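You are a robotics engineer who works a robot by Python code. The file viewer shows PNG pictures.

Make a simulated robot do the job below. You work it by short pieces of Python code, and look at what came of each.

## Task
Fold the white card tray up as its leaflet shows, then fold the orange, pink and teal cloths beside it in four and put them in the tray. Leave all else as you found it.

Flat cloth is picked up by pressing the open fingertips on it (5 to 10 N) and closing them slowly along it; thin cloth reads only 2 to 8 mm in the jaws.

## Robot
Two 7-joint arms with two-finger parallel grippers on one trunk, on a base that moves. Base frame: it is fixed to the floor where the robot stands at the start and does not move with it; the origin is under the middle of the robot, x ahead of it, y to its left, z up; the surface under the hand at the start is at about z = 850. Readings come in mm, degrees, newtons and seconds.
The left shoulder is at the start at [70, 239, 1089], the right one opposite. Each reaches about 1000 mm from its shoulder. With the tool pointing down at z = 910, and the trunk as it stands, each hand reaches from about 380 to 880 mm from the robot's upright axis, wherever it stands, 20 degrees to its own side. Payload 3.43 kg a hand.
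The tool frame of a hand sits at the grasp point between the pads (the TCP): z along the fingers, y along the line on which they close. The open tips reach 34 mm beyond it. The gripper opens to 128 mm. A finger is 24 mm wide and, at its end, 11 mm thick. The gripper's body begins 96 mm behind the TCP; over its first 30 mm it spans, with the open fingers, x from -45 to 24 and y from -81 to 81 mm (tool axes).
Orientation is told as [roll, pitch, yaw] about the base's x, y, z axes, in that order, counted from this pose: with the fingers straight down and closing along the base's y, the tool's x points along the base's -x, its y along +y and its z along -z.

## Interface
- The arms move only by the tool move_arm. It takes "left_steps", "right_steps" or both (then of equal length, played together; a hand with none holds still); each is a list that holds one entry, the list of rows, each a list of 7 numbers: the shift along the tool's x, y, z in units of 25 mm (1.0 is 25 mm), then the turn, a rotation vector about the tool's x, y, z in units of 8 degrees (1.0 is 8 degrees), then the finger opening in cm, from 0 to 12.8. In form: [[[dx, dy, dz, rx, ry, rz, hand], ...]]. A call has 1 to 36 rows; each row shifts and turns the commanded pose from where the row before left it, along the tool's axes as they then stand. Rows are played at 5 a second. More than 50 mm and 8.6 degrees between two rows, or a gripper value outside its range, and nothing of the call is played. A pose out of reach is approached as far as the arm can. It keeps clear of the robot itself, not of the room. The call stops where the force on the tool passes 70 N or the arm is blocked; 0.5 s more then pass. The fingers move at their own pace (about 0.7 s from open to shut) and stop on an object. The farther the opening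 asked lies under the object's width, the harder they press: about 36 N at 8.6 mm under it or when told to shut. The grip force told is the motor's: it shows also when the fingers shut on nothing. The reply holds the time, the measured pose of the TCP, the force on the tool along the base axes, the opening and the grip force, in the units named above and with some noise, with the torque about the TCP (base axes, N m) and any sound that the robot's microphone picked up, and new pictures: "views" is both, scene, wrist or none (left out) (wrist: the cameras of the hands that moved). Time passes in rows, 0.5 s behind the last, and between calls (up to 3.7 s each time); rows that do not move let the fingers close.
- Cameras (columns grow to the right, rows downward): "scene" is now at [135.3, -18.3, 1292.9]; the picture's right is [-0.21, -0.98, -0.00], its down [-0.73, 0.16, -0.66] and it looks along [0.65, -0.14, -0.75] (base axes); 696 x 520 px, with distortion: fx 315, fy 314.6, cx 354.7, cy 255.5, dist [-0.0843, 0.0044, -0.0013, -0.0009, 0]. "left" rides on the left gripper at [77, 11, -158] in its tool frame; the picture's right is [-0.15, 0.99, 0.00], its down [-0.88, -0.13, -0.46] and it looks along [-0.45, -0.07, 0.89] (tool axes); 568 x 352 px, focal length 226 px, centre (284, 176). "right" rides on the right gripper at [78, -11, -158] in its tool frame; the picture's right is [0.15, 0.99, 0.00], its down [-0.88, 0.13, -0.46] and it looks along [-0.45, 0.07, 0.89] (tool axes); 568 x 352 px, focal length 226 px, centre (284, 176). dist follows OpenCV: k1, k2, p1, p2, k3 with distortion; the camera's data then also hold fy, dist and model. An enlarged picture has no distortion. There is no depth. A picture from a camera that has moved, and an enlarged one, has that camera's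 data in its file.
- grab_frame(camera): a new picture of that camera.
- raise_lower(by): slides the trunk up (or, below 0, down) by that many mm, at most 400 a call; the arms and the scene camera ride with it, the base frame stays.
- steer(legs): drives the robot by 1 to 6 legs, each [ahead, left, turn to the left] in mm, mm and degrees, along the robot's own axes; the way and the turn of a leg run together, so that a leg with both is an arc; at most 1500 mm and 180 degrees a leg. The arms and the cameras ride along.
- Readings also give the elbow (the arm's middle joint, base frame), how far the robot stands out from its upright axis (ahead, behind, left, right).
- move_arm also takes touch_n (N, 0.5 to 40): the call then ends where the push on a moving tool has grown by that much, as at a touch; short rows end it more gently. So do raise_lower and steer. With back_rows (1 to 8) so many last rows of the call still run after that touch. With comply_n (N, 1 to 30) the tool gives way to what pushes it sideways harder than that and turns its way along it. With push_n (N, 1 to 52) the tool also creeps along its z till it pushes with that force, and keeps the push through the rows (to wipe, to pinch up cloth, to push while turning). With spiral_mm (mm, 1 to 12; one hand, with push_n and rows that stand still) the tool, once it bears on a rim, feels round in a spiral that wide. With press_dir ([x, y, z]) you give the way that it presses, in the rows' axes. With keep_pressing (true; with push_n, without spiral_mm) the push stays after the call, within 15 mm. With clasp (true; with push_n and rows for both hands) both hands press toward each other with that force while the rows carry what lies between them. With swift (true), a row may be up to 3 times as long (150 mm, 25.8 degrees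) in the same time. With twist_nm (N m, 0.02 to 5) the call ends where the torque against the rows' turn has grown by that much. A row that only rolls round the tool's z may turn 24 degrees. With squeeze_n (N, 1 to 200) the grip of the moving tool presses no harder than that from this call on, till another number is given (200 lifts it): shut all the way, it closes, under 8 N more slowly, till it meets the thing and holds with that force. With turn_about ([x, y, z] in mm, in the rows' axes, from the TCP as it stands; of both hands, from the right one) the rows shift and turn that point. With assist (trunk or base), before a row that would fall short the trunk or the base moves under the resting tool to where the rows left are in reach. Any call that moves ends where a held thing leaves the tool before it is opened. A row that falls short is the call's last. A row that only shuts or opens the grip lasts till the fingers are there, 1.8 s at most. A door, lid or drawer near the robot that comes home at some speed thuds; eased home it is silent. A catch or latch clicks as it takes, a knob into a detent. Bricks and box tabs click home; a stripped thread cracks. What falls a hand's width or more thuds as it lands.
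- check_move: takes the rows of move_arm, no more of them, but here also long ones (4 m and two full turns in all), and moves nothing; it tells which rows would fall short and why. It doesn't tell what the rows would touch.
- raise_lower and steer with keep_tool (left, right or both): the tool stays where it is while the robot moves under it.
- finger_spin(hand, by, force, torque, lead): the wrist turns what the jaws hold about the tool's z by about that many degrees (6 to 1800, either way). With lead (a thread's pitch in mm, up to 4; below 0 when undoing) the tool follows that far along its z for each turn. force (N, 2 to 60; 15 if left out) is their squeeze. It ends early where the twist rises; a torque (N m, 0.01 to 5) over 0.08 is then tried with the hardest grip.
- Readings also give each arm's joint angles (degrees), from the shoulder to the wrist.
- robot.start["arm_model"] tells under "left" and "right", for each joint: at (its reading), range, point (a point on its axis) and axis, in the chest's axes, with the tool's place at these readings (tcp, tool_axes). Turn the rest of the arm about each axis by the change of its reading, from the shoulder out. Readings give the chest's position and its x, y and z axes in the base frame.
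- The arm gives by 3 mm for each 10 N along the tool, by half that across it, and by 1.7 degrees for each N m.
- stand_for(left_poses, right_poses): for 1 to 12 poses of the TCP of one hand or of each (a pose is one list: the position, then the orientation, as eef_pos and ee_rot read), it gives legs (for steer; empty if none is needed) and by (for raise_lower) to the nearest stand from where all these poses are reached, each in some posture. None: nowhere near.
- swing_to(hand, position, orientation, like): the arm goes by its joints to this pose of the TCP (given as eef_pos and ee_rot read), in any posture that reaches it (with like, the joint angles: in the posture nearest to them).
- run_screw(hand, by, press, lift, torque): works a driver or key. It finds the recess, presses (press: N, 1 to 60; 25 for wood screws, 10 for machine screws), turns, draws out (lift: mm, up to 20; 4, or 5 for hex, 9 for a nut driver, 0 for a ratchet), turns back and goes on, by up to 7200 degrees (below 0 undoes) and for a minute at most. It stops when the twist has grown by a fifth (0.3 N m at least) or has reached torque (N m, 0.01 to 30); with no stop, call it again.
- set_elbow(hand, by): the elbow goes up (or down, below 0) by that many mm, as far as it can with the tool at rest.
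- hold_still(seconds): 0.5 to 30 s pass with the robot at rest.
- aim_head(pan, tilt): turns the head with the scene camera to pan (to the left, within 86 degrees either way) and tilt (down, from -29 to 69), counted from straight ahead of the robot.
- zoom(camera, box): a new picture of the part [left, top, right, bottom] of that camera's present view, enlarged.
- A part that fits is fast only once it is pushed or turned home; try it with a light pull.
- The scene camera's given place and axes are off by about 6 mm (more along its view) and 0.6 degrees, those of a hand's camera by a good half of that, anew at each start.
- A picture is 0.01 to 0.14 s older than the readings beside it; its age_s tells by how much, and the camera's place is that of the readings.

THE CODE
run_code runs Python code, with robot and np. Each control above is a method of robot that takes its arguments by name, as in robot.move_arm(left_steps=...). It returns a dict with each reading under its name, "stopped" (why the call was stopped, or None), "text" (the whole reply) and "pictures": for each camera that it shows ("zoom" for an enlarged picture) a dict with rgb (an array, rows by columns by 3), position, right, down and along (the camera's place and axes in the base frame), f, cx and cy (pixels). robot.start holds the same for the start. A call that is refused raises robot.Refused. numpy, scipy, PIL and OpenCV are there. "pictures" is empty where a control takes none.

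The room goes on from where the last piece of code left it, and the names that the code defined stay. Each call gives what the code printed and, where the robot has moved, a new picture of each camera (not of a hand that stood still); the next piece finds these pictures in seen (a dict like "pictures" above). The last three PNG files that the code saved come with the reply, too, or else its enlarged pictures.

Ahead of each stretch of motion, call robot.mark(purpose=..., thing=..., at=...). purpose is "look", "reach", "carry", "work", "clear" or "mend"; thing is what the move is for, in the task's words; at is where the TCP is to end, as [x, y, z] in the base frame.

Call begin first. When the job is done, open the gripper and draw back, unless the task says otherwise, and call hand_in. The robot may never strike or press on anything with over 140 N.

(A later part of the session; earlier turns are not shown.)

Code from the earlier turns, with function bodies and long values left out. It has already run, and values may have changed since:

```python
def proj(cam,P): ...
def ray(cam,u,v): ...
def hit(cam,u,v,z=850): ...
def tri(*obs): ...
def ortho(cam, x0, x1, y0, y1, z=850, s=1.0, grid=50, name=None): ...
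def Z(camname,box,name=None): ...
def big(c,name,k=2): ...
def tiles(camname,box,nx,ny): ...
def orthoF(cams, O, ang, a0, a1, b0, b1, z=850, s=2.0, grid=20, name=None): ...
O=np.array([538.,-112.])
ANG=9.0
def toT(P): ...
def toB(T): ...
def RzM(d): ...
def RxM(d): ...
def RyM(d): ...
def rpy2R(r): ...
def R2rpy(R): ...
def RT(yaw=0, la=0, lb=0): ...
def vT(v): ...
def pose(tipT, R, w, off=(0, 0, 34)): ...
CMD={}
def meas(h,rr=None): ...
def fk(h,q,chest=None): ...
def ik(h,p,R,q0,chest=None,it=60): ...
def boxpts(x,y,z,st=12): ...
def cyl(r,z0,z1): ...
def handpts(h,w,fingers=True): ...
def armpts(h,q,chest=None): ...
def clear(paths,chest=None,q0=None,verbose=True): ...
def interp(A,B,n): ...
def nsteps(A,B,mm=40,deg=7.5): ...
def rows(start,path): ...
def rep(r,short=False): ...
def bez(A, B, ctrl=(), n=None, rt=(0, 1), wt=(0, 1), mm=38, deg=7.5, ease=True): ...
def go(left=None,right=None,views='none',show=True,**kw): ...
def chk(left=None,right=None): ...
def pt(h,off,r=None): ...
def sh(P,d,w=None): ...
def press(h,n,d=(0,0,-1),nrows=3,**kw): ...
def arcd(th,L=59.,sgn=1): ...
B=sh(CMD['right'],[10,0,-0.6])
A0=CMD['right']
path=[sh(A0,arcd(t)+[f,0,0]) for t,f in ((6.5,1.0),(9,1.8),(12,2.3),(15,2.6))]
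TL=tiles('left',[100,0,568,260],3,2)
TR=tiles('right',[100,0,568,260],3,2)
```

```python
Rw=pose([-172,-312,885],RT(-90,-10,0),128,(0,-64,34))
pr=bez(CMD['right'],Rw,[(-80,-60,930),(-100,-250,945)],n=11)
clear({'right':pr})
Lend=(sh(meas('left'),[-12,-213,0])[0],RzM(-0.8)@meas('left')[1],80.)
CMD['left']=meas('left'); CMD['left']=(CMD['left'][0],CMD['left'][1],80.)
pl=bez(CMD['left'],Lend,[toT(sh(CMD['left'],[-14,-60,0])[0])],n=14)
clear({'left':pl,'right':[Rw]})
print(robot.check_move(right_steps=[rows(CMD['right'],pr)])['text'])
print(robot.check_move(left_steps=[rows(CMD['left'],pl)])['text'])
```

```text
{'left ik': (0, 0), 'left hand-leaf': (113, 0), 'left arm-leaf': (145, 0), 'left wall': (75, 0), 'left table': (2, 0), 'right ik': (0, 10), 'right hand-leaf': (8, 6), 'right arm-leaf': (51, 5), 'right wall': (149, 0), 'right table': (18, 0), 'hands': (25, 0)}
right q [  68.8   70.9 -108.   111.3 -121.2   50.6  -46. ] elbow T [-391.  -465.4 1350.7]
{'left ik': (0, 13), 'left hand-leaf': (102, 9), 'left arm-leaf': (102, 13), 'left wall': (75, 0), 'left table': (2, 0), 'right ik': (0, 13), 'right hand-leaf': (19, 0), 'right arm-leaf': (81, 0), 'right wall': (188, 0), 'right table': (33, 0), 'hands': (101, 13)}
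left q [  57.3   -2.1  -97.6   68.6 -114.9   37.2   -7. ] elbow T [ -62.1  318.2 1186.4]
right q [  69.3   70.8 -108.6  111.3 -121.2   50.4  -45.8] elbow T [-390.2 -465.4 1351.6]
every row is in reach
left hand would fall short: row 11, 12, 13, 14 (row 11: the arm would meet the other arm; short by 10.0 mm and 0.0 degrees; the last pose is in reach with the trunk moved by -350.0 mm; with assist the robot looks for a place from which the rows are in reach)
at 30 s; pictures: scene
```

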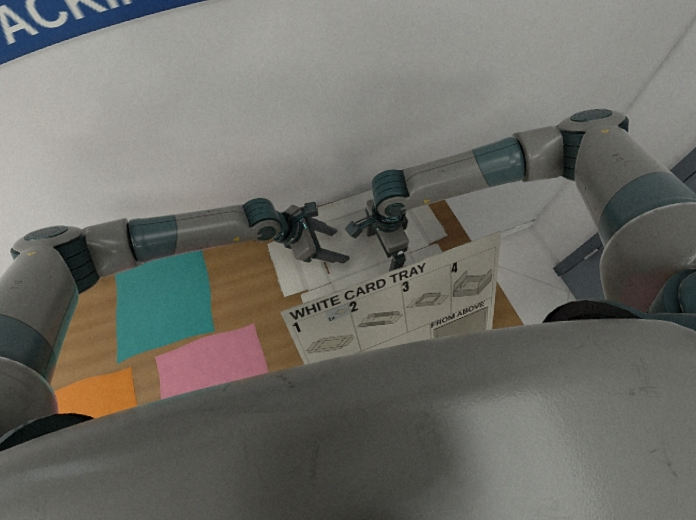

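```python
pr=bez(CMD['right'],Rw,[(-60,-60,930),(-50,-300,945)],n=12,rt=(0.5,1))
clear({'right':pr})
robot.mark(purpose='reach',thing='white card tray: near side wall rim at the table edge',at=Rw[0].tolist())
r=go(right=pr)
print(robot.check_move(left_steps=[rows(CMD['left'],pl)])['text'])
TR=tiles('right',[100,0,568,260],2,2)
orthoF(TR,O,ANG,-250,170,-400,-100,z=850,s=2.5,name='o2.png')
```

```text
{'left ik': (0, 0), 'left hand-leaf': (114, 0), 'left arm-leaf': (145, 0), 'left wall': (74, 0), 'left table': (2, 0), 'right ik': (0, 11), 'right hand-leaf': (19, 11), 'right arm-leaf': (58, 0), 'right wall': (136, 4), 'right table': (18, 0), 'hands': (22, 0)}
right q [  67.5   71.  -106.4  111.3 -121.2   51.1  -46.3] elbow T [-392.8 -465.4 1348.4]
t 32.5 stopped: None
  left tipT [ -2.   54.5 859.4] rpy [ 0.  36.4 99.2] w 79.9 gf 0.0 F_T [ 2.1  4.1 20.7] M_T [-0.12, 0.2, 0.25] cmd-meas [0.  0.1 0. ]
  right tipT [-112.  -312.5  895.2] rpy [ 10.4  -0.2 -81.1] w 128.0 gf 0.1 F_T [ 0.2 -0.5 -0.4] M_T [0.1, 0.04, 0.02] cmd-meas [3.2 0.4 1. ]
  > right joints allow a turn about the tool's z of: [220.0, -140.0]
every row is in reach
at 33 s; pictures: scene, right, o2.png
```

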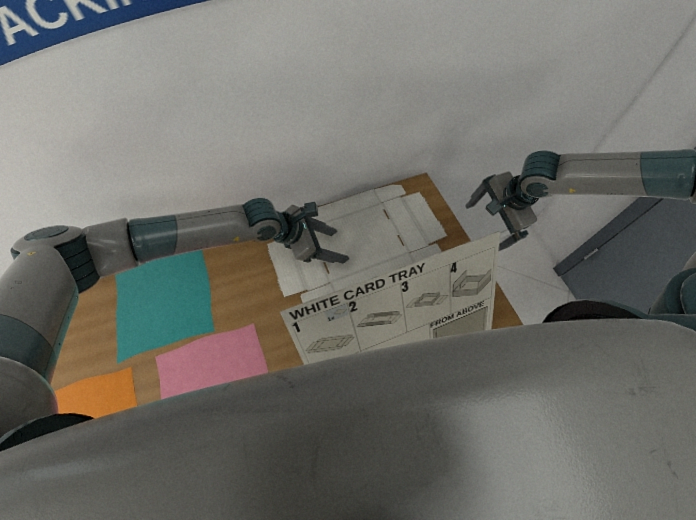

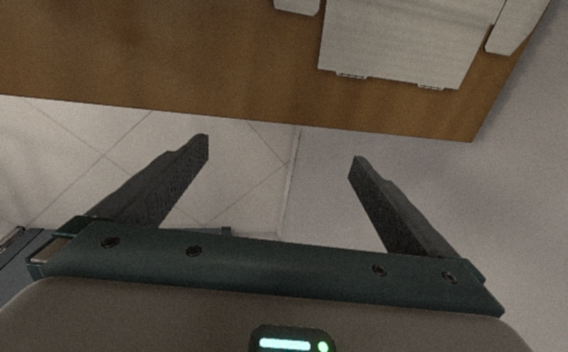

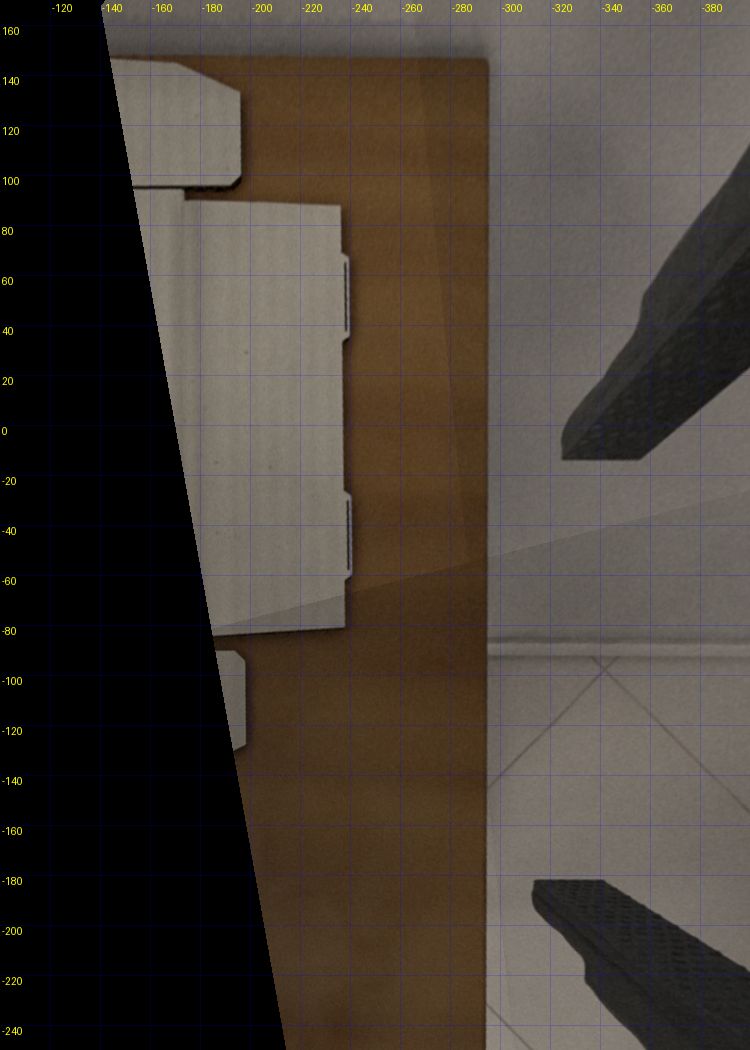

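```python
def dn(h): return (CMD[h][1].T@np.array([0,0,-1.])).tolist()
robot.mark(purpose='carry',thing='white card tray: slide it to the table edge',at=Lend[0].tolist())
r=go(left=pl,push_n=10,press_dir=dn('left'),keep_pressing=True)
TR=tiles('right',[100,0,568,260],3,2)
orthoF(TR,O,ANG,-220,170,-440,-140,z=852,s=2.5,name='o2.png')
```

```text
t 34.6 stopped: stopped in row 9 (left hand): the force on the tool passed its limit at 85 N (the readings are from after the stop); the commanded pose is now the measured one
  left tipT [-14.2 -13.8 859.7] rpy [ 0.1 35.8 98.3] w 79.9 gf 0.2 F_T [-0.7  0.9  1.9] M_T [-0.06, 0.02, 0.04] cmd-meas [0. 0. 0.]
  right tipT [-111.1 -313.2  895.4] rpy [ 10.4  -0.2 -81.1] w 128.0 gf 0.0 F_T [-0.  -0.8 -0.1] M_T [0.16, 0.0, 0.03] cmd-meas [2.3 1.1 0.8]
  > left joints allow a turn about the tool's z of: [240.0, -220.0]
  > stops so far: 1, the hardest at 85 N
  > stopped in row 9 (left hand): the force on the tool passed its limit at 85 N (the readings are from after the stop); the commanded pose is now the measured one
at 35 s; hardest force stop 85 N; pictures: scene, left, o2.png
```

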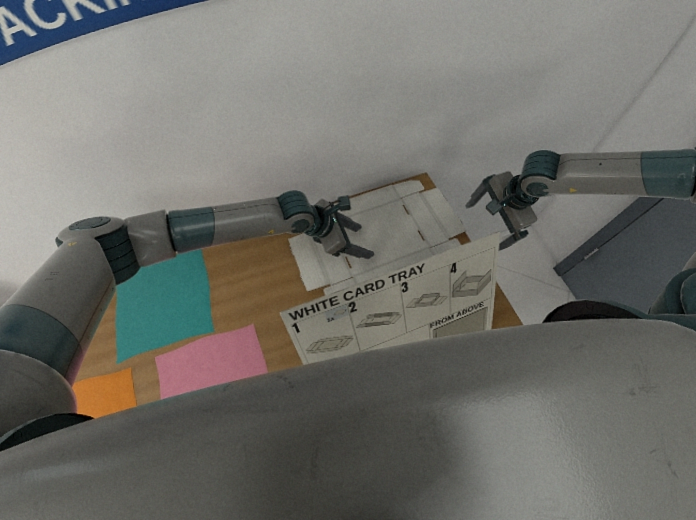

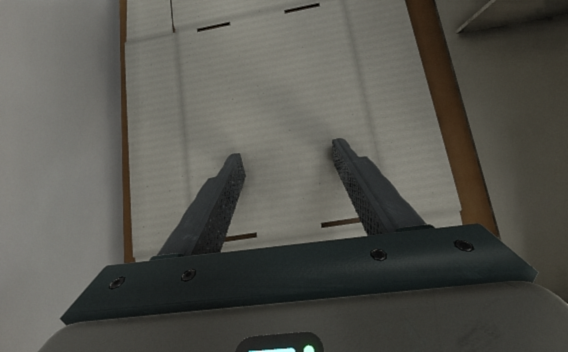

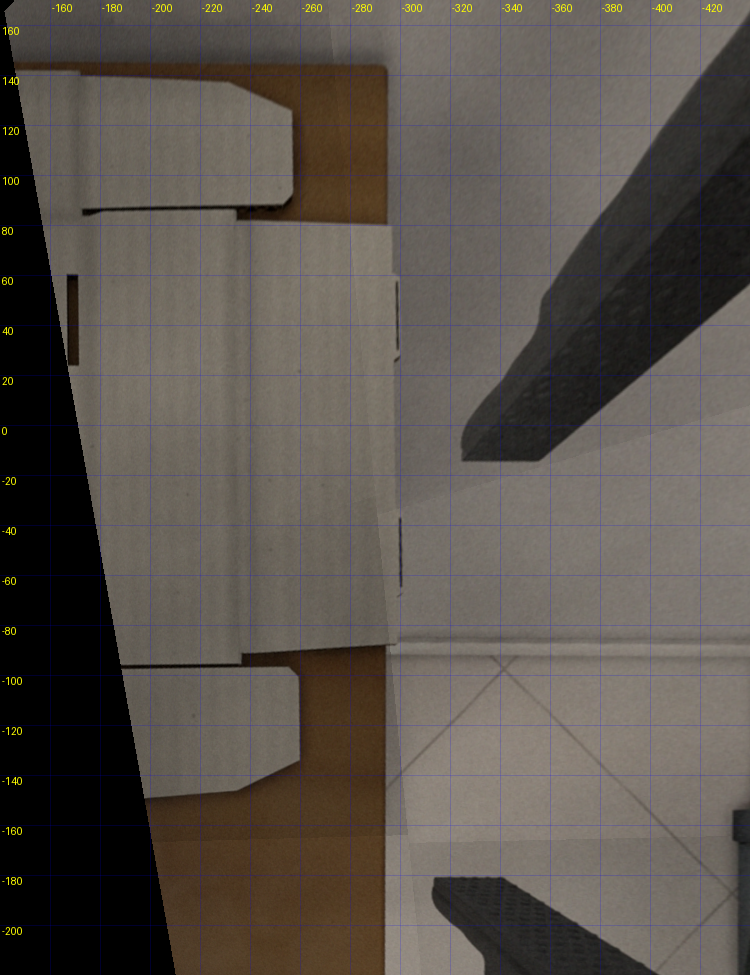

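```python
print(r['text'])
TL=tiles('left',[100,0,568,260],3,2)
orthoF(TL,O,ANG,-220,170,-220,110,z=852,s=2.7,name='o1.png')
zs=Z('scene',[250,150,530,350],'z1.png')
orthoF(zs,O,ANG,-200,200,-350,300,z=852,s=1.8,name='o2.png')
```

```text
clock: 34.6
left_eef_pos: [523.3, -108.2, 887.3]
left_ee_rot: [0.1, 35.8, 98.3]
left_wrist_force: [-0.8, 0.8, 1.9]
left_moment: [-0.06, 0.01, 0.04]
left_gripper_width: 79.9
left_gripper_force: 0.2
left_joint angles: [56.9, 17.8, -97.8, 90.8, -121.4, 38.3, -2.8]
left_elbow: [417.0, 340.0, 1189.0]
right_eef_pos: [471.2, -439.6, 928.8]
right_ee_rot: [10.4, -0.2, -81.1]
right_wrist_force: [0.1, -0.8, -0.1]
right_moment: [0.16, 0.03, 0.03]
right_gripper_width: 128.0
right_gripper_force: 0.0
right_joint angles: [66.2, 71.7, -105.1, 112.7, -123.1, 51.6, -45.0]
right_elbow: [217.0, -636.0, 1347.0]
left joints allow a turn about the tool's z of: [240.0, -220.0]
trunk travel left (down, up): [-902.0, 38.0]
robot x, y, heading: [2.0, 0.9, -0.0]
stands out: [580.0, 300.0, 410.0, 720.0]
chest position: [4.6, -2.1, 1421.0]
chest axes: [[1.0, -0.0003, -0.0032], [0.0003, 1.0, 0.0014], [0.0032, -0.0014, 1.0]]
head pan, tilt: [-11.9, 62.1]
stops so far: 1, the hardest at 85 N
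stopped in row 9 (left hand): the force on the tool passed its limit at 85 N (the readings are from after the stop); the commanded pose is now the measured one
at 35 s; pictures: o1.png, z1.png, o2.png
```

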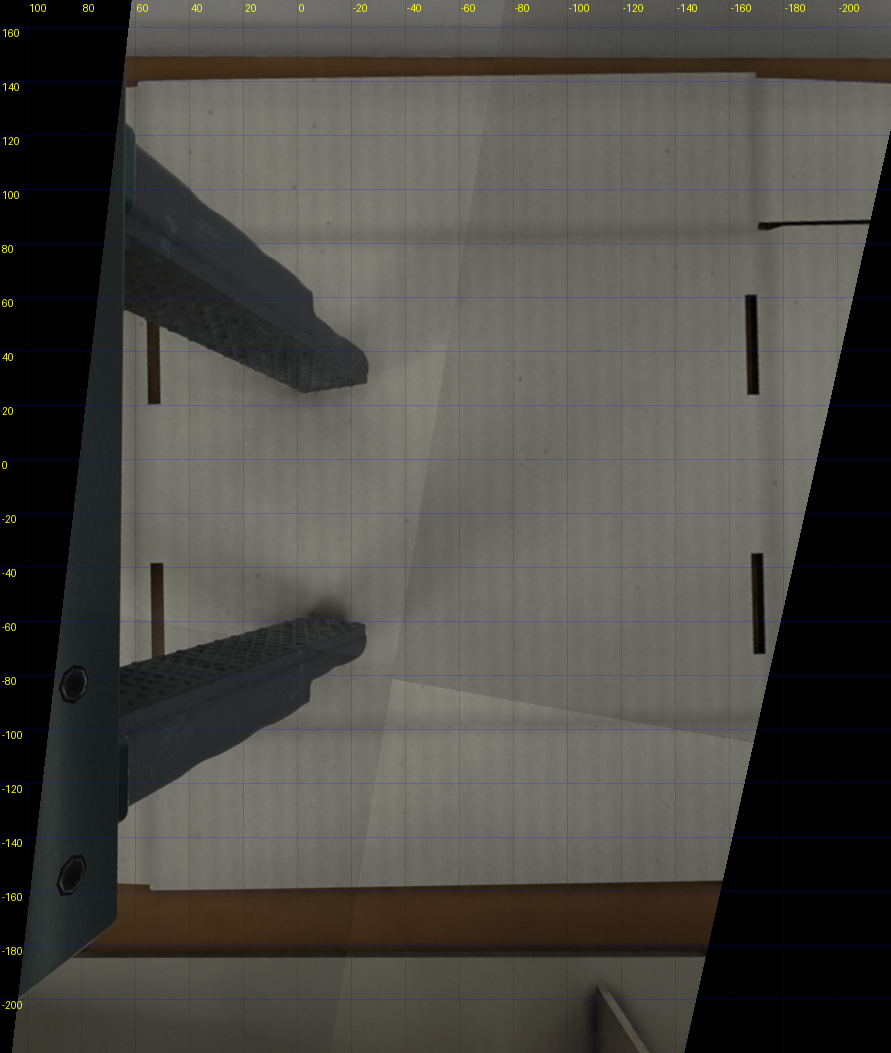

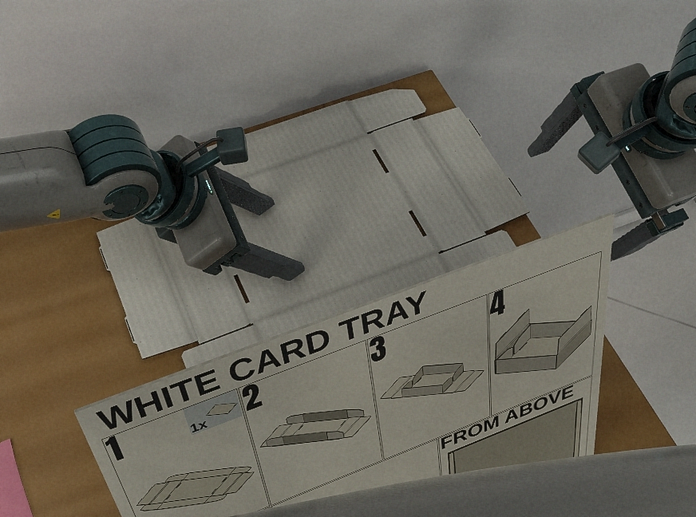

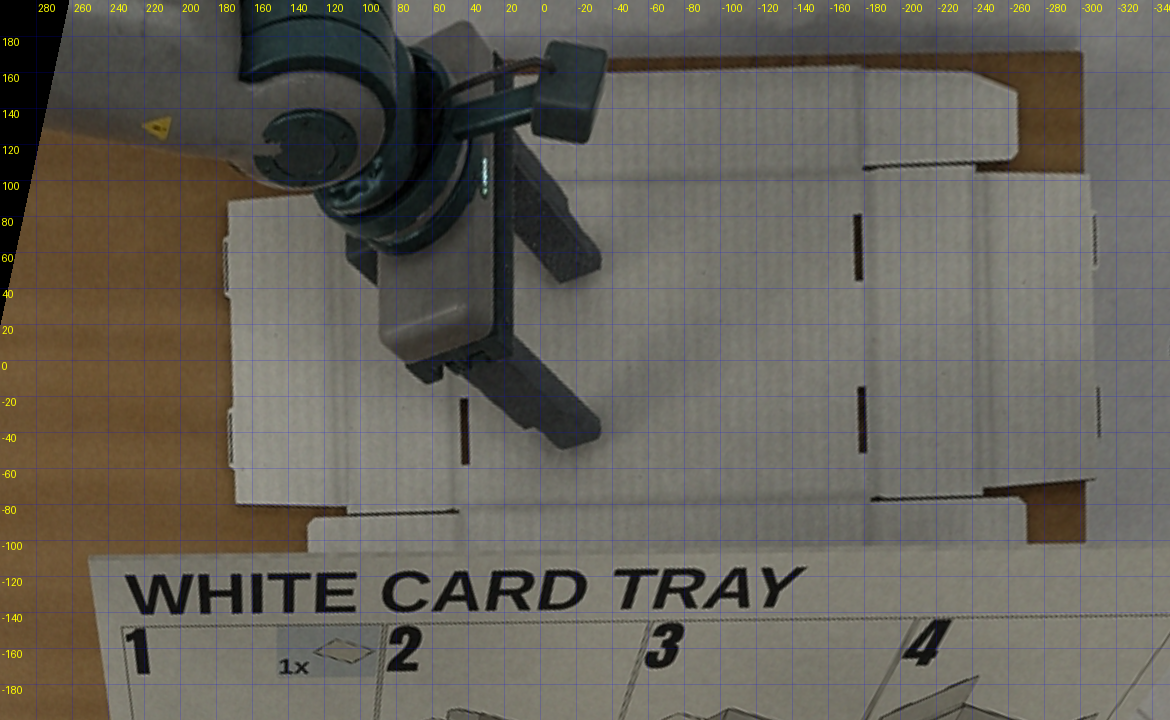

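```python
Lend=sh(CMD['left'],[-3,-60,0])
robot.mark(purpose='carry',thing='white card tray: slide it to the table edge',at=sh(CMD['left'],[-3,-152,0])[0].tolist())
L0=CMD['left']
pl=[L0]+interp(L0,Lend,12)
r=go(left=pl,push_n=5,press_dir=dn('left'),touch_n=22)
print(r['chest position'])
TR=tiles('right',[100,0,568,260],2,2)
orthoF(TR,O,ANG,-220,170,-440,-140,z=852,s=2,name='o2.png')
```

```text
t 37.8 stopped: None
  left tipT [-16.2 -72.9 859.7] rpy [ 0.  35.7 98.3] w 79.9 gf 0.0 F_T [0.6 1.8 3.1] M_T [-0.01, 0.09, 0.0] cmd-meas [0. 0. 0.]
  right tipT [-111.1 -313.3  895.1] rpy [ 10.4  -0.2 -81.1] w 128.0 gf 0.1 F_T [ 0.3 -0.5  0.1] M_T [0.1, 0.07, 0.02] cmd-meas [2.4 1.2 1.1]
  > left joints allow a turn about the tool's z of: [250.0, -210.0]
  > stops so far: 1, the hardest at 85 N
[4.6, -2.3, 1421.1]
at 38 s; pictures: scene, left, o2.png
```

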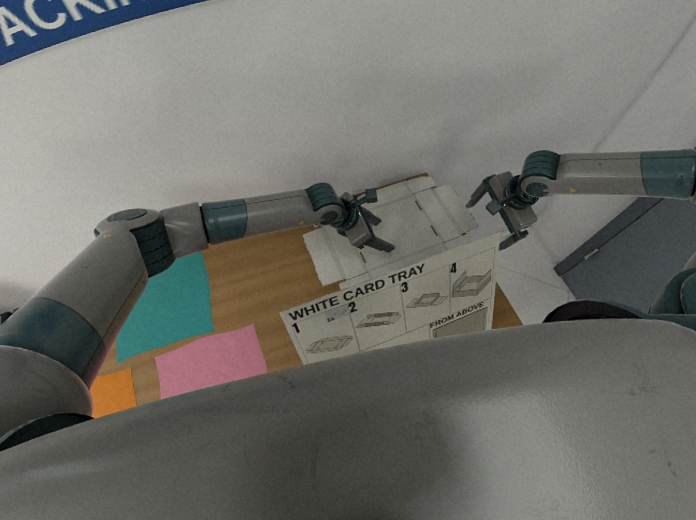

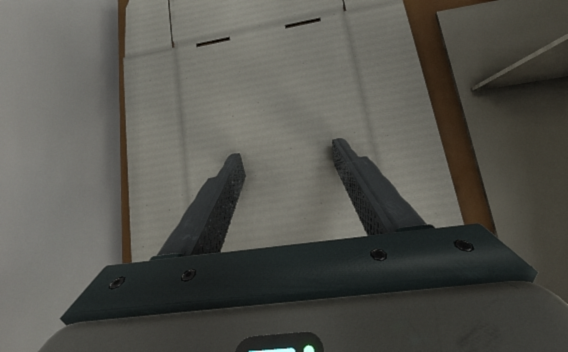

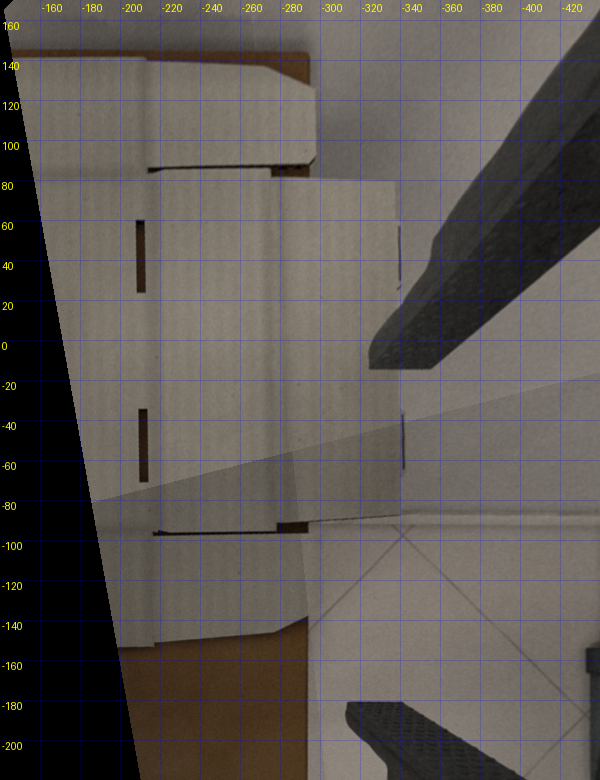

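```python
L0=CMD['left']; Lend=sh(L0,[-2,-112,0])
robot.mark(purpose='carry',thing='white card tray: slide it to the table edge',at=Lend[0].tolist())
pl=[L0]*2+interp(L0,Lend,22)
clear({'left':pl[::4]})
r=go(left=pl,push_n=7,press_dir=dn('left'),touch_n=25)
TR=tiles('right',[100,0,568,260],2,2)
orthoF(TR,O,ANG,-220,170,-440,-140,z=852,s=2.5,name='o2.png')
```

```text
{'left ik': (0, 5), 'left hand-leaf': (99, 5), 'left arm-leaf': (96, 5), 'left wall': (87, 1), 'left table': (3, 5), 'right ik': (0, 0), 'right hand-leaf': (19, 0), 'right arm-leaf': (81, 0), 'right wall': (188, 0), 'right table': (33, 0), 'hands': (88, 5)}
left q [  56.5   -3.6  -96.3   67.2 -115.7   39.1   -7.4] elbow T [ -67.4  305.1 1184.1]
t 43.1 stopped: None
  left tipT [ -17.2 -183.1  859.6] rpy [ 0.  35.8 98.4] w 79.9 gf 0.1 F_T [0.3 4.5 8.7] M_T [-0.06, 0.06, 0.02] cmd-meas [0. 0. 0.]
  right tipT [-111.4 -313.   895.3] rpy [ 10.4  -0.2 -81.1] w 128.0 gf 0.1 F_T [-0.2 -0.7  0. ] M_T [0.13, -0.03, 0.02] cmd-meas [2.6 0.9 0.9]
  > left joints allow a turn about the tool's z of: [170.0, -180.0]
  > stops so far: 1, the hardest at 85 N
at 43 s; pictures: scene, left, o2.png
```

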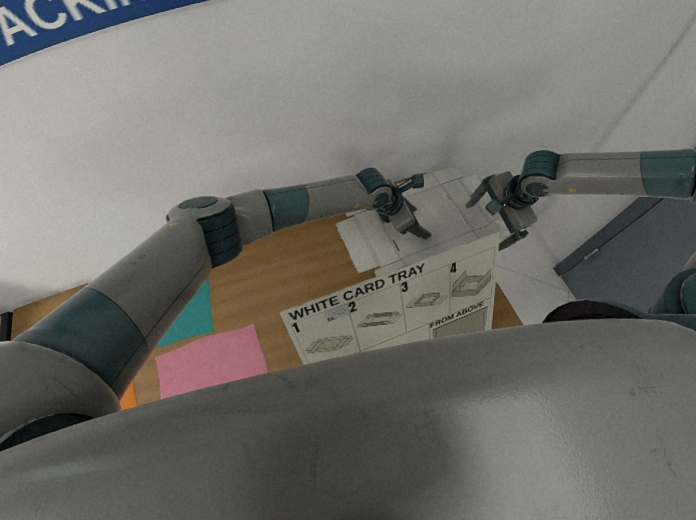

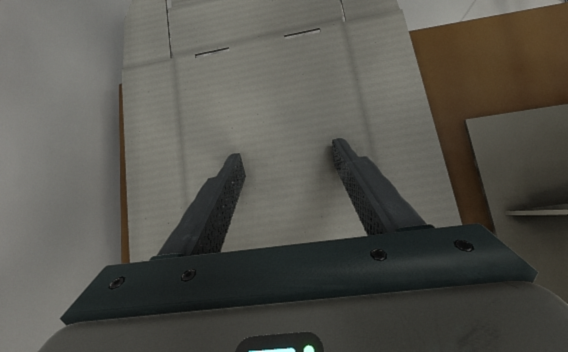

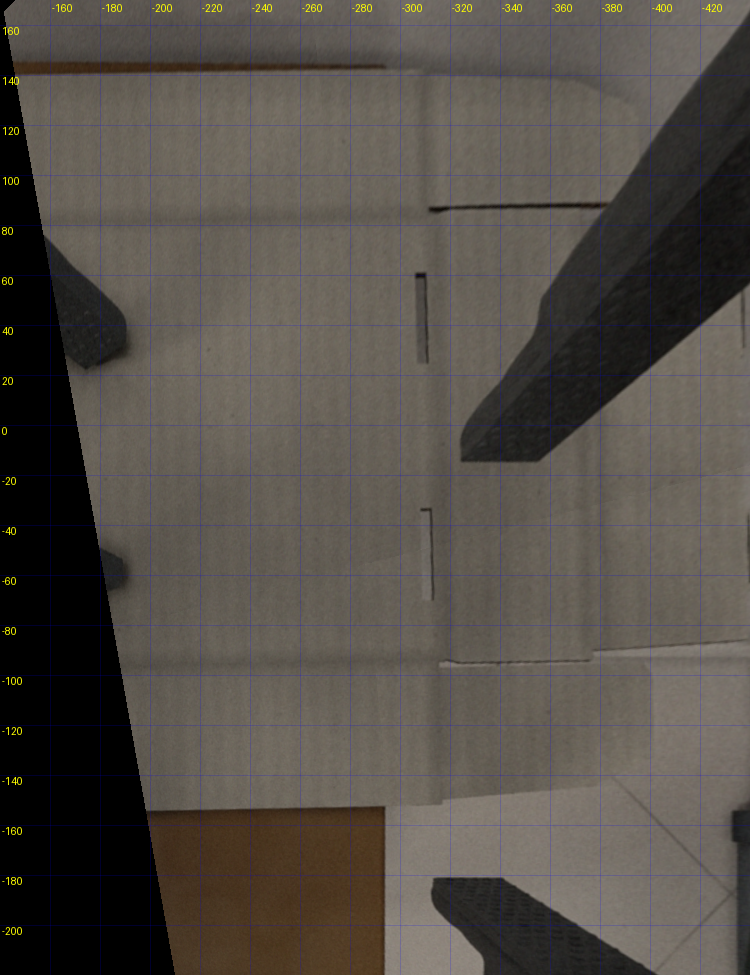

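```python
robot.mark(purpose='work',thing='white card tray: hold the base down',at=CMD['left'][0].tolist())
r=press('left',25,nrows=4)
Rn=RT(-89,-10,0)
P1=pose([-159,-312,855],Rn,128,(0,-64,34));P2=pose([-154,-312,838],Rn,128,(0,-64,34));P3=pose([-143,-312,838],Rn,128,(0,-64,34))
pr=interp(CMD['right'],P1,2)+interp(P1,P2,2)+interp(P2,P3,3)
clear({'right':pr})
robot.mark(purpose='reach',thing='white card tray: near side wall rim',at=P3[0].tolist())
r=go(right=pr); print(pt('right',(0,-64,34)),pt('right',(0,64,34)))
big(Z('right',[140,90,300,190]),'z3.png')
```

```text
t 44.1 stopped: None
  left tipT [ -17.1 -183.2  859.4] rpy [ 0.  36.2 98.4] w 79.9 gf 0.1 F_T [ 0.6  8.6 26.1] M_T [-0.14, 0.21, 0.02] cmd-meas [0. 0. 0.]
  right tipT [-111.8 -312.3  895.9] rpy [ 10.4  -0.3 -81.1] w 128.0 gf 0.0 F_T [-0.3 -0.5  0. ] M_T [0.09, -0.03, 0.01] cmd-meas [3.1 0.1 0.3]
  > left joints allow a turn about the tool's z of: [170.0, -180.0]
  > stops so far: 1, the hardest at 85 N
{'left ik': (0, 0), 'left hand-leaf': (100, 0), 'left arm-leaf': (87, 0), 'left wall': (88, 0), 'left table': (2, 0), 'right ik': (0, 6), 'right hand-leaf': (23, 0), 'right arm-leaf': (77, 2), 'right wall': (159, 6), 'right table': (-14, 3), 'hands': (64, 6)}
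right q [  63.6   64.4 -106.   101.9 -121.1   47.   -48.3] elbow T [-357.4 -449.5 1320. ]
t 45.9 stopped: None
  left tipT [ -17.2 -183.4  859.4] rpy [ 0.  36.2 98.4] w 79.9 gf 0.1 F_T [ 0.8  8.2 23.7] M_T [-0.1, 0.19, 0.05] cmd-meas [0.  0.2 0. ]
  right tipT [ -84.3 -311.4  848.9] rpy [ 10.1  -0.2 -80. ] w 128.0 gf 0.0 F_T [-3.6  0.5  0.3] M_T [0.16, 0.08, -0.04] cmd-meas [4.3 0.5 0.2]
  > right joints allow a turn about the tool's z of: [230.0, -140.0]
  > stops so far: 1, the hardest at 85 N
[-147.3 -312.6  837.7] [ -21.3 -310.3  860.2]
at 46 s; pictures: scene, right, z3.png
```

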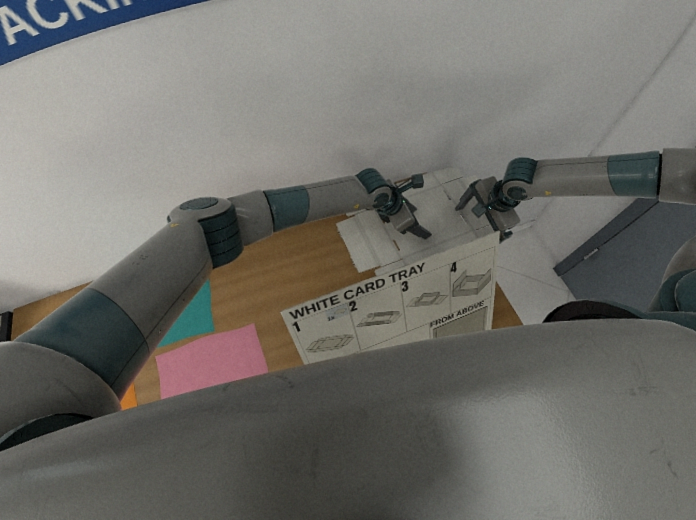

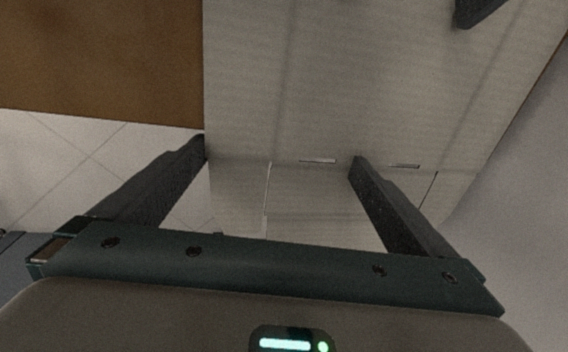

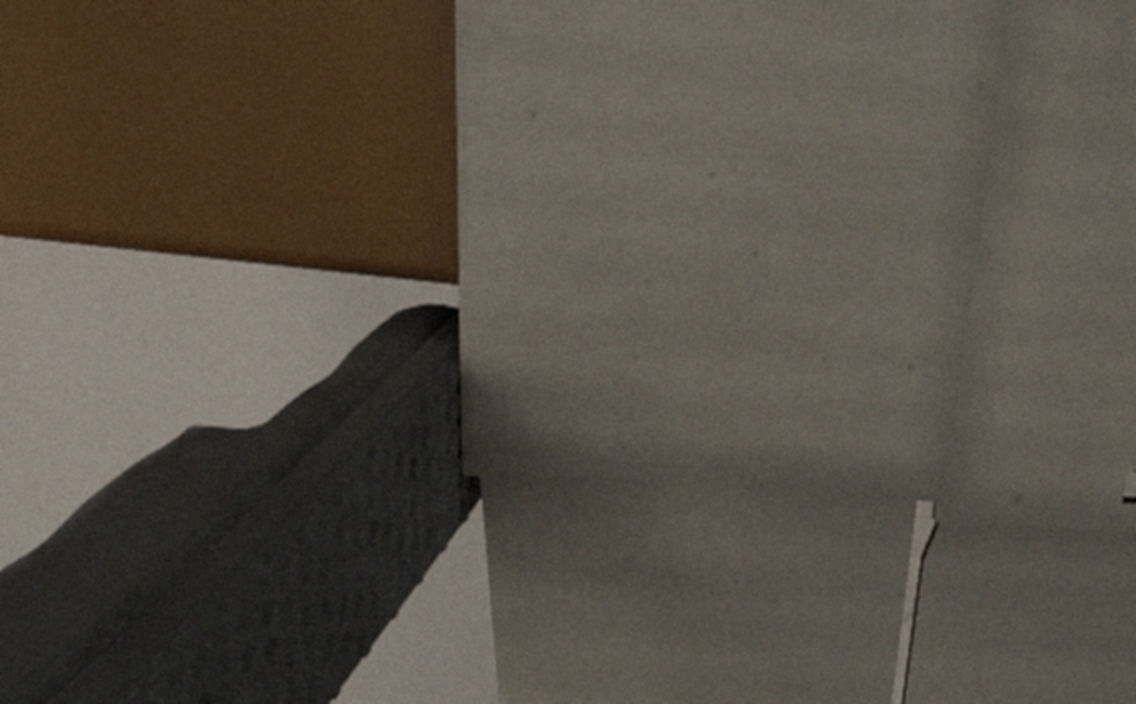

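```python
A0=CMD['right']
path=[sh(A0,arcd(t)+[f,0,0]) for t,f in ((1,2),(5,3),(10,3.5),(16,3.5),(22,3.5),(28,3.5),(34,3.5),(40,3.5))]
robot.mark(purpose='work',thing='white card tray: fold the near side wall up',at=path[-1][0].tolist())
r=go(right=path); print(pt('right',(0,-64,34)))
big(robot.grab_frame(camera='left')['pictures']['left'],'z1.png')
big(Z('right',[140,90,300,190]),'z3.png')
```

```text
t 47.9 stopped: None
  left tipT [ -15.9 -184.8  859.4] rpy [ 0.  36.4 98.8] w 79.9 gf 0.1 F_T [ 2.9  5.5 23.6] M_T [-0.17, 0.08, 0.33] cmd-meas [-1.1  1.5  0. ]
  right tipT [ -69.  -313.5  885.9] rpy [ 10.   -0.6 -79.8] w 128.0 gf 0.4 F_T [-7.2 -3.5 -1.6] M_T [0.0, 0.02, 0.23] cmd-meas [6.3 2.4 1.1]
  > right joints allow a turn about the tool's z of: [230.0, -130.0]
  > stops so far: 1, the hardest at 85 N
[-132.  -314.9  874.8]
at 48 s; pictures: scene, right, z1.png, z3.png
```

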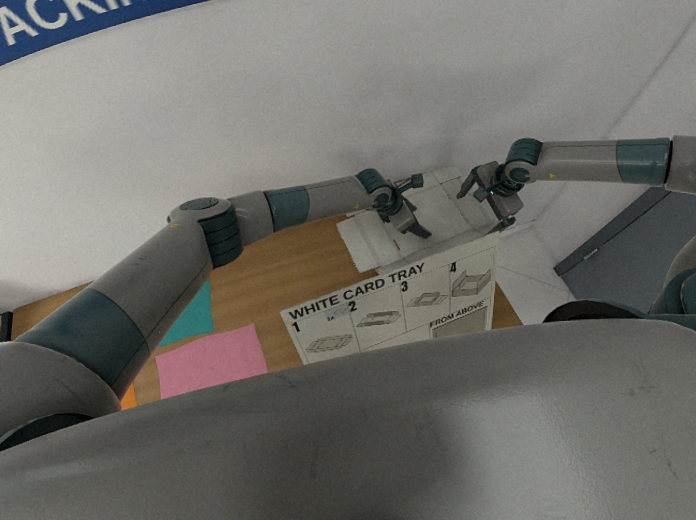

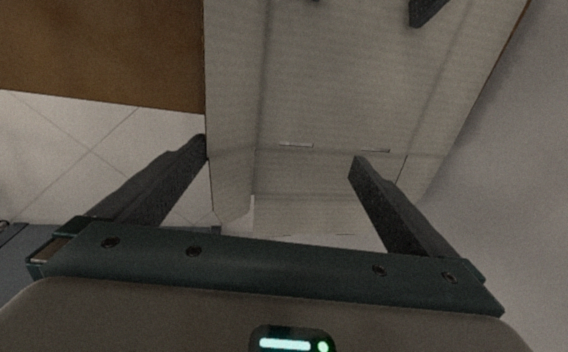

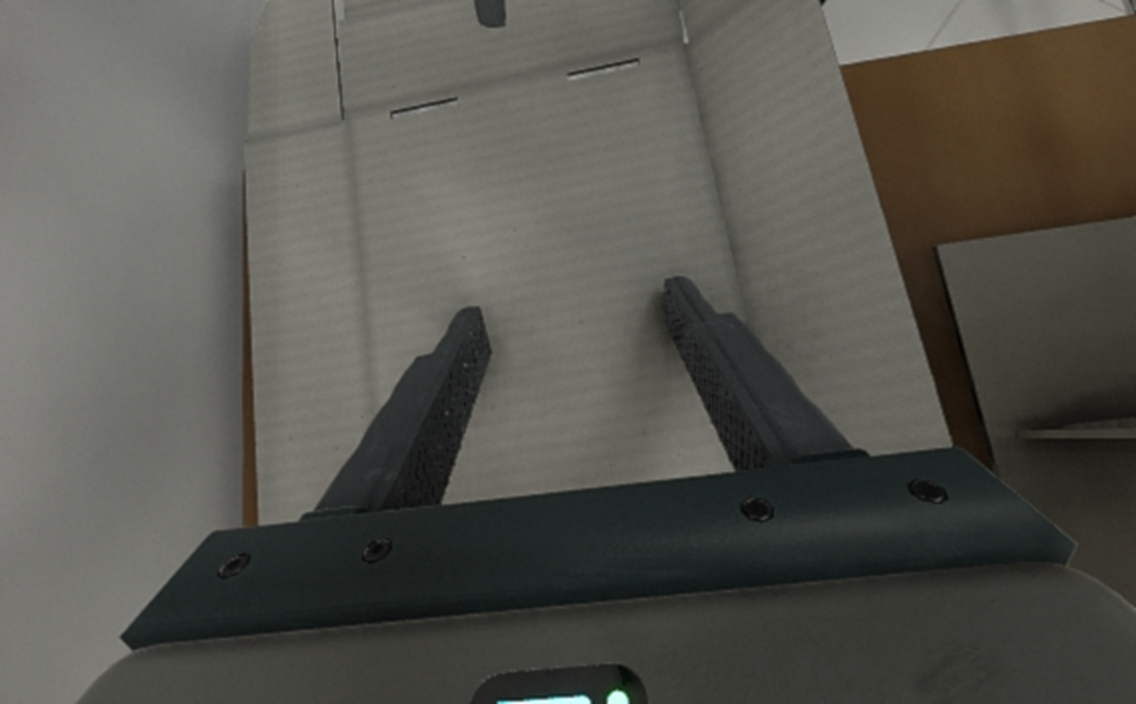

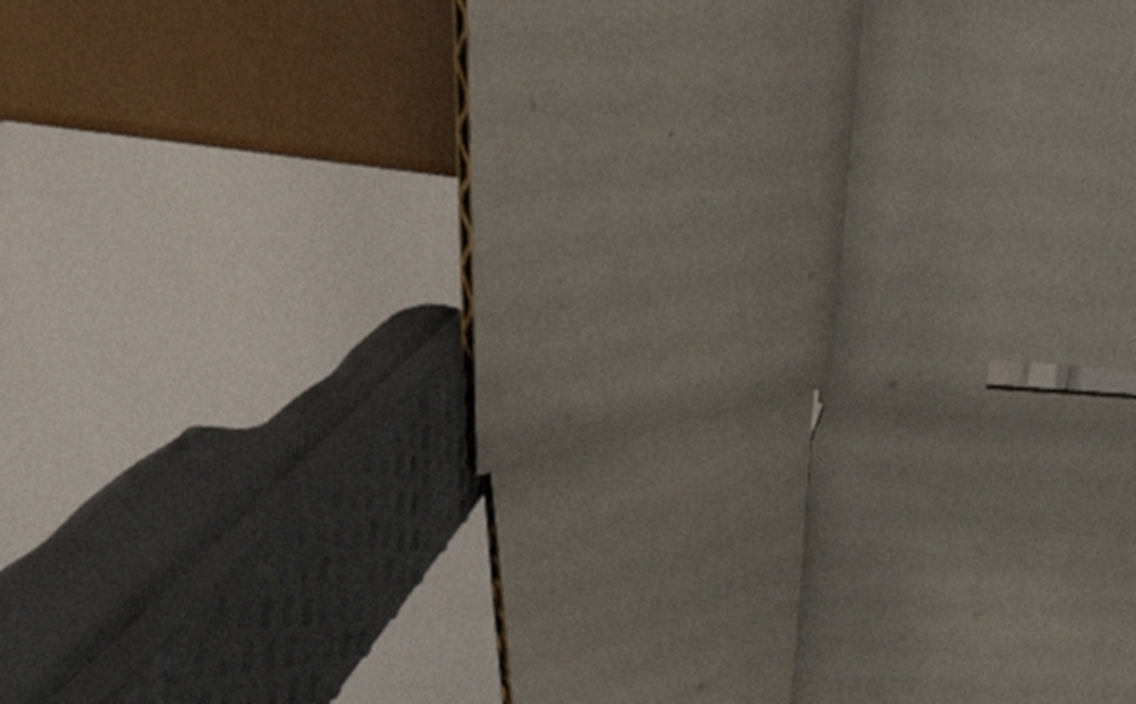

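```python
Rn=CMD['right'][1]
def tipat(a,z,b=-312.5): return pose([a,b,z],Rn,128,(0,-64,34))
ah=-89.
path=[]
for t in (48,56,64,72,80):
    path.append(tipat(ah-59*np.cos(np.radians(t))-1.5*np.sin(np.radians(t))+2.3+6,851+59*np.sin(np.radians(t))-13))
for t in (88,96,103,110):
    path.append(tipat(ah-46*np.cos(np.radians(t))-1.5+6,851+46*np.sin(np.radians(t))))
robot.mark(purpose='work',thing='white card tray: fold the near side wall up',at=path[-1][0].tolist())
clear({'right':path})
r=go(right=path); print(pt('right',(0,-64,34)))
big(robot.grab_frame(camera='left')['pictures']['left'],'z1.png')
big(Z('right',[100,0,400,190]),'z3.png')
```

```text
{'left ik': (0, 0), 'left hand-leaf': (100, 0), 'left arm-leaf': (87, 0), 'left wall': (88, 0), 'left table': (2, 0), 'right ik': (0, 8), 'right hand-leaf': (67, 0), 'right arm-leaf': (106, 0), 'right wall': (85, 8), 'right table': (30, 0), 'hands': (47, 8)}
right q [  69.8   60.4 -101.6   96.6 -111.1   54.3  -55.8] elbow T [-320.1 -440.3 1333.1]
t 50.0 stopped: None
  left tipT [ -15.8 -184.8  859.4] rpy [ 0.  36.5 98.9] w 79.9 gf 0.1 F_T [ 3.2  5.  25.3] M_T [-0.22, 0.14, 0.3] cmd-meas [-1.2  1.4  0.1]
  right tipT [ -11.6 -311.9  905.9] rpy [  9.9  -0.3 -80. ] w 128.0 gf 0.6 F_T [-6.1  0.8 -0.4] M_T [0.07, 0.24, -0.01] cmd-meas [ 5.8  0.4 -0.6]
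  > right joints allow a turn about the tool's z of: [230.0, -120.0]
  > stops so far: 1, the hardest at 85 N
[ -74.7 -313.   894.9]
at 50 s; pictures: scene, right, z1.png, z3.png
```

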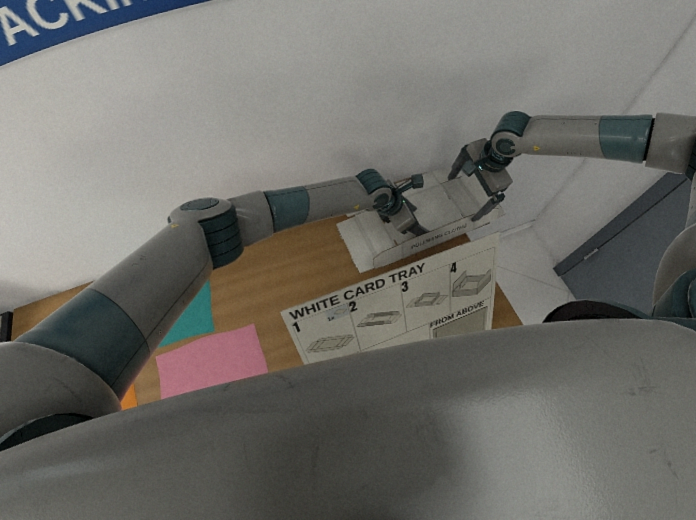

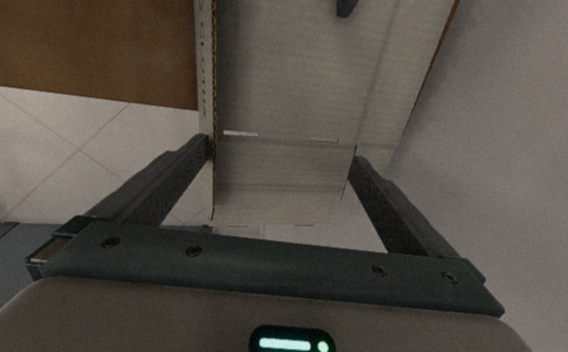

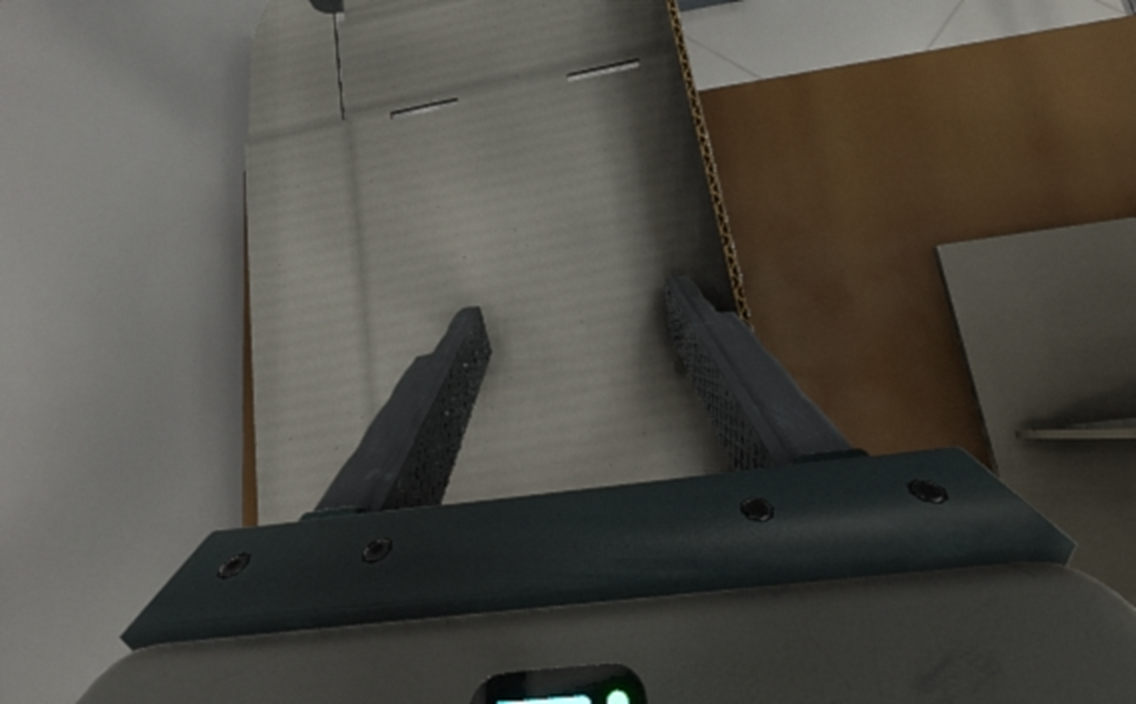

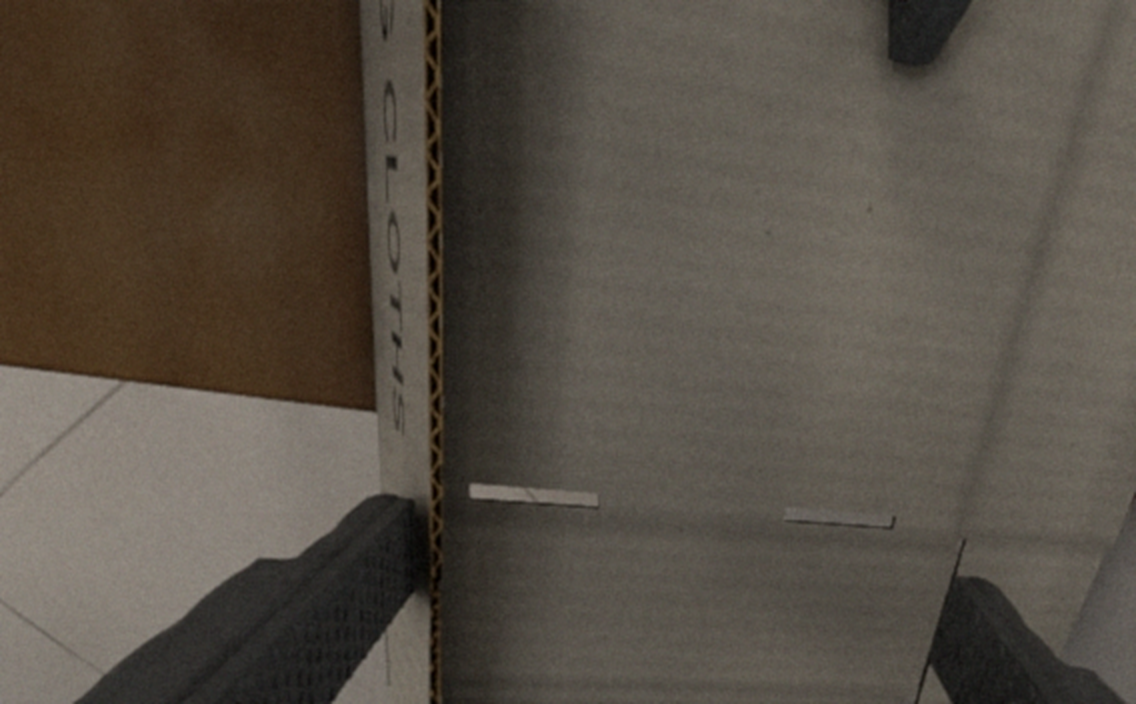

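```python
def frame(c): return robot.grab_frame(camera=c)['pictures'][c]
TL=tiles('left',[150,0,500,230],2,2)
orthoF(TL,O,ANG,-140,100,-340,-140,z=907,s=3,grid=10,name='o1.png')
path=[tipat(-80,897),tipat(-92,899),tipat(-106,901)]
robot.mark(purpose='clear',thing='white card tray: near side wall',at=path[-1][0].tolist())
r=go(right=path); print(pt('right',(0,-64,34)))
TL=tiles('left',[150,0,500,230],2,2)
orthoF(TL,O,ANG,-140,100,-340,-140,z=910,s=3,grid=10,name='o2.png')
orthoF(TL,O,ANG,-140,100,-340,-140,z=852,s=3,grid=10,name='o3.png')
print(toT(TL[0]['position']))
```

```text
t 51.5 stopped: None
  left tipT [ -15.8 -184.9  859.4] rpy [ 0.  36.5 98.9] w 79.9 gf 0.1 F_T [ 2.7  5.  25.5] M_T [-0.2, 0.06, 0.36] cmd-meas [-1.2  1.5  0.1]
  right tipT [ -46.  -311.6  912.7] rpy [ 10.4  -0.3 -80. ] w 128.0 gf 0.0 F_T [-1.  -0.4  0.2] M_T [0.15, 0.07, 0.01] cmd-meas [ 3.3  0.2 -0.5]
  > right joints allow a turn about the tool's z of: [230.0, -130.0]
  > stops so far: 1, the hardest at 85 N
[-109.  -312.8  901.1]
[ -27.2 -133.  1060.5]
at 52 s; pictures: scene, right, o1.png, o2.png, o3.png
```

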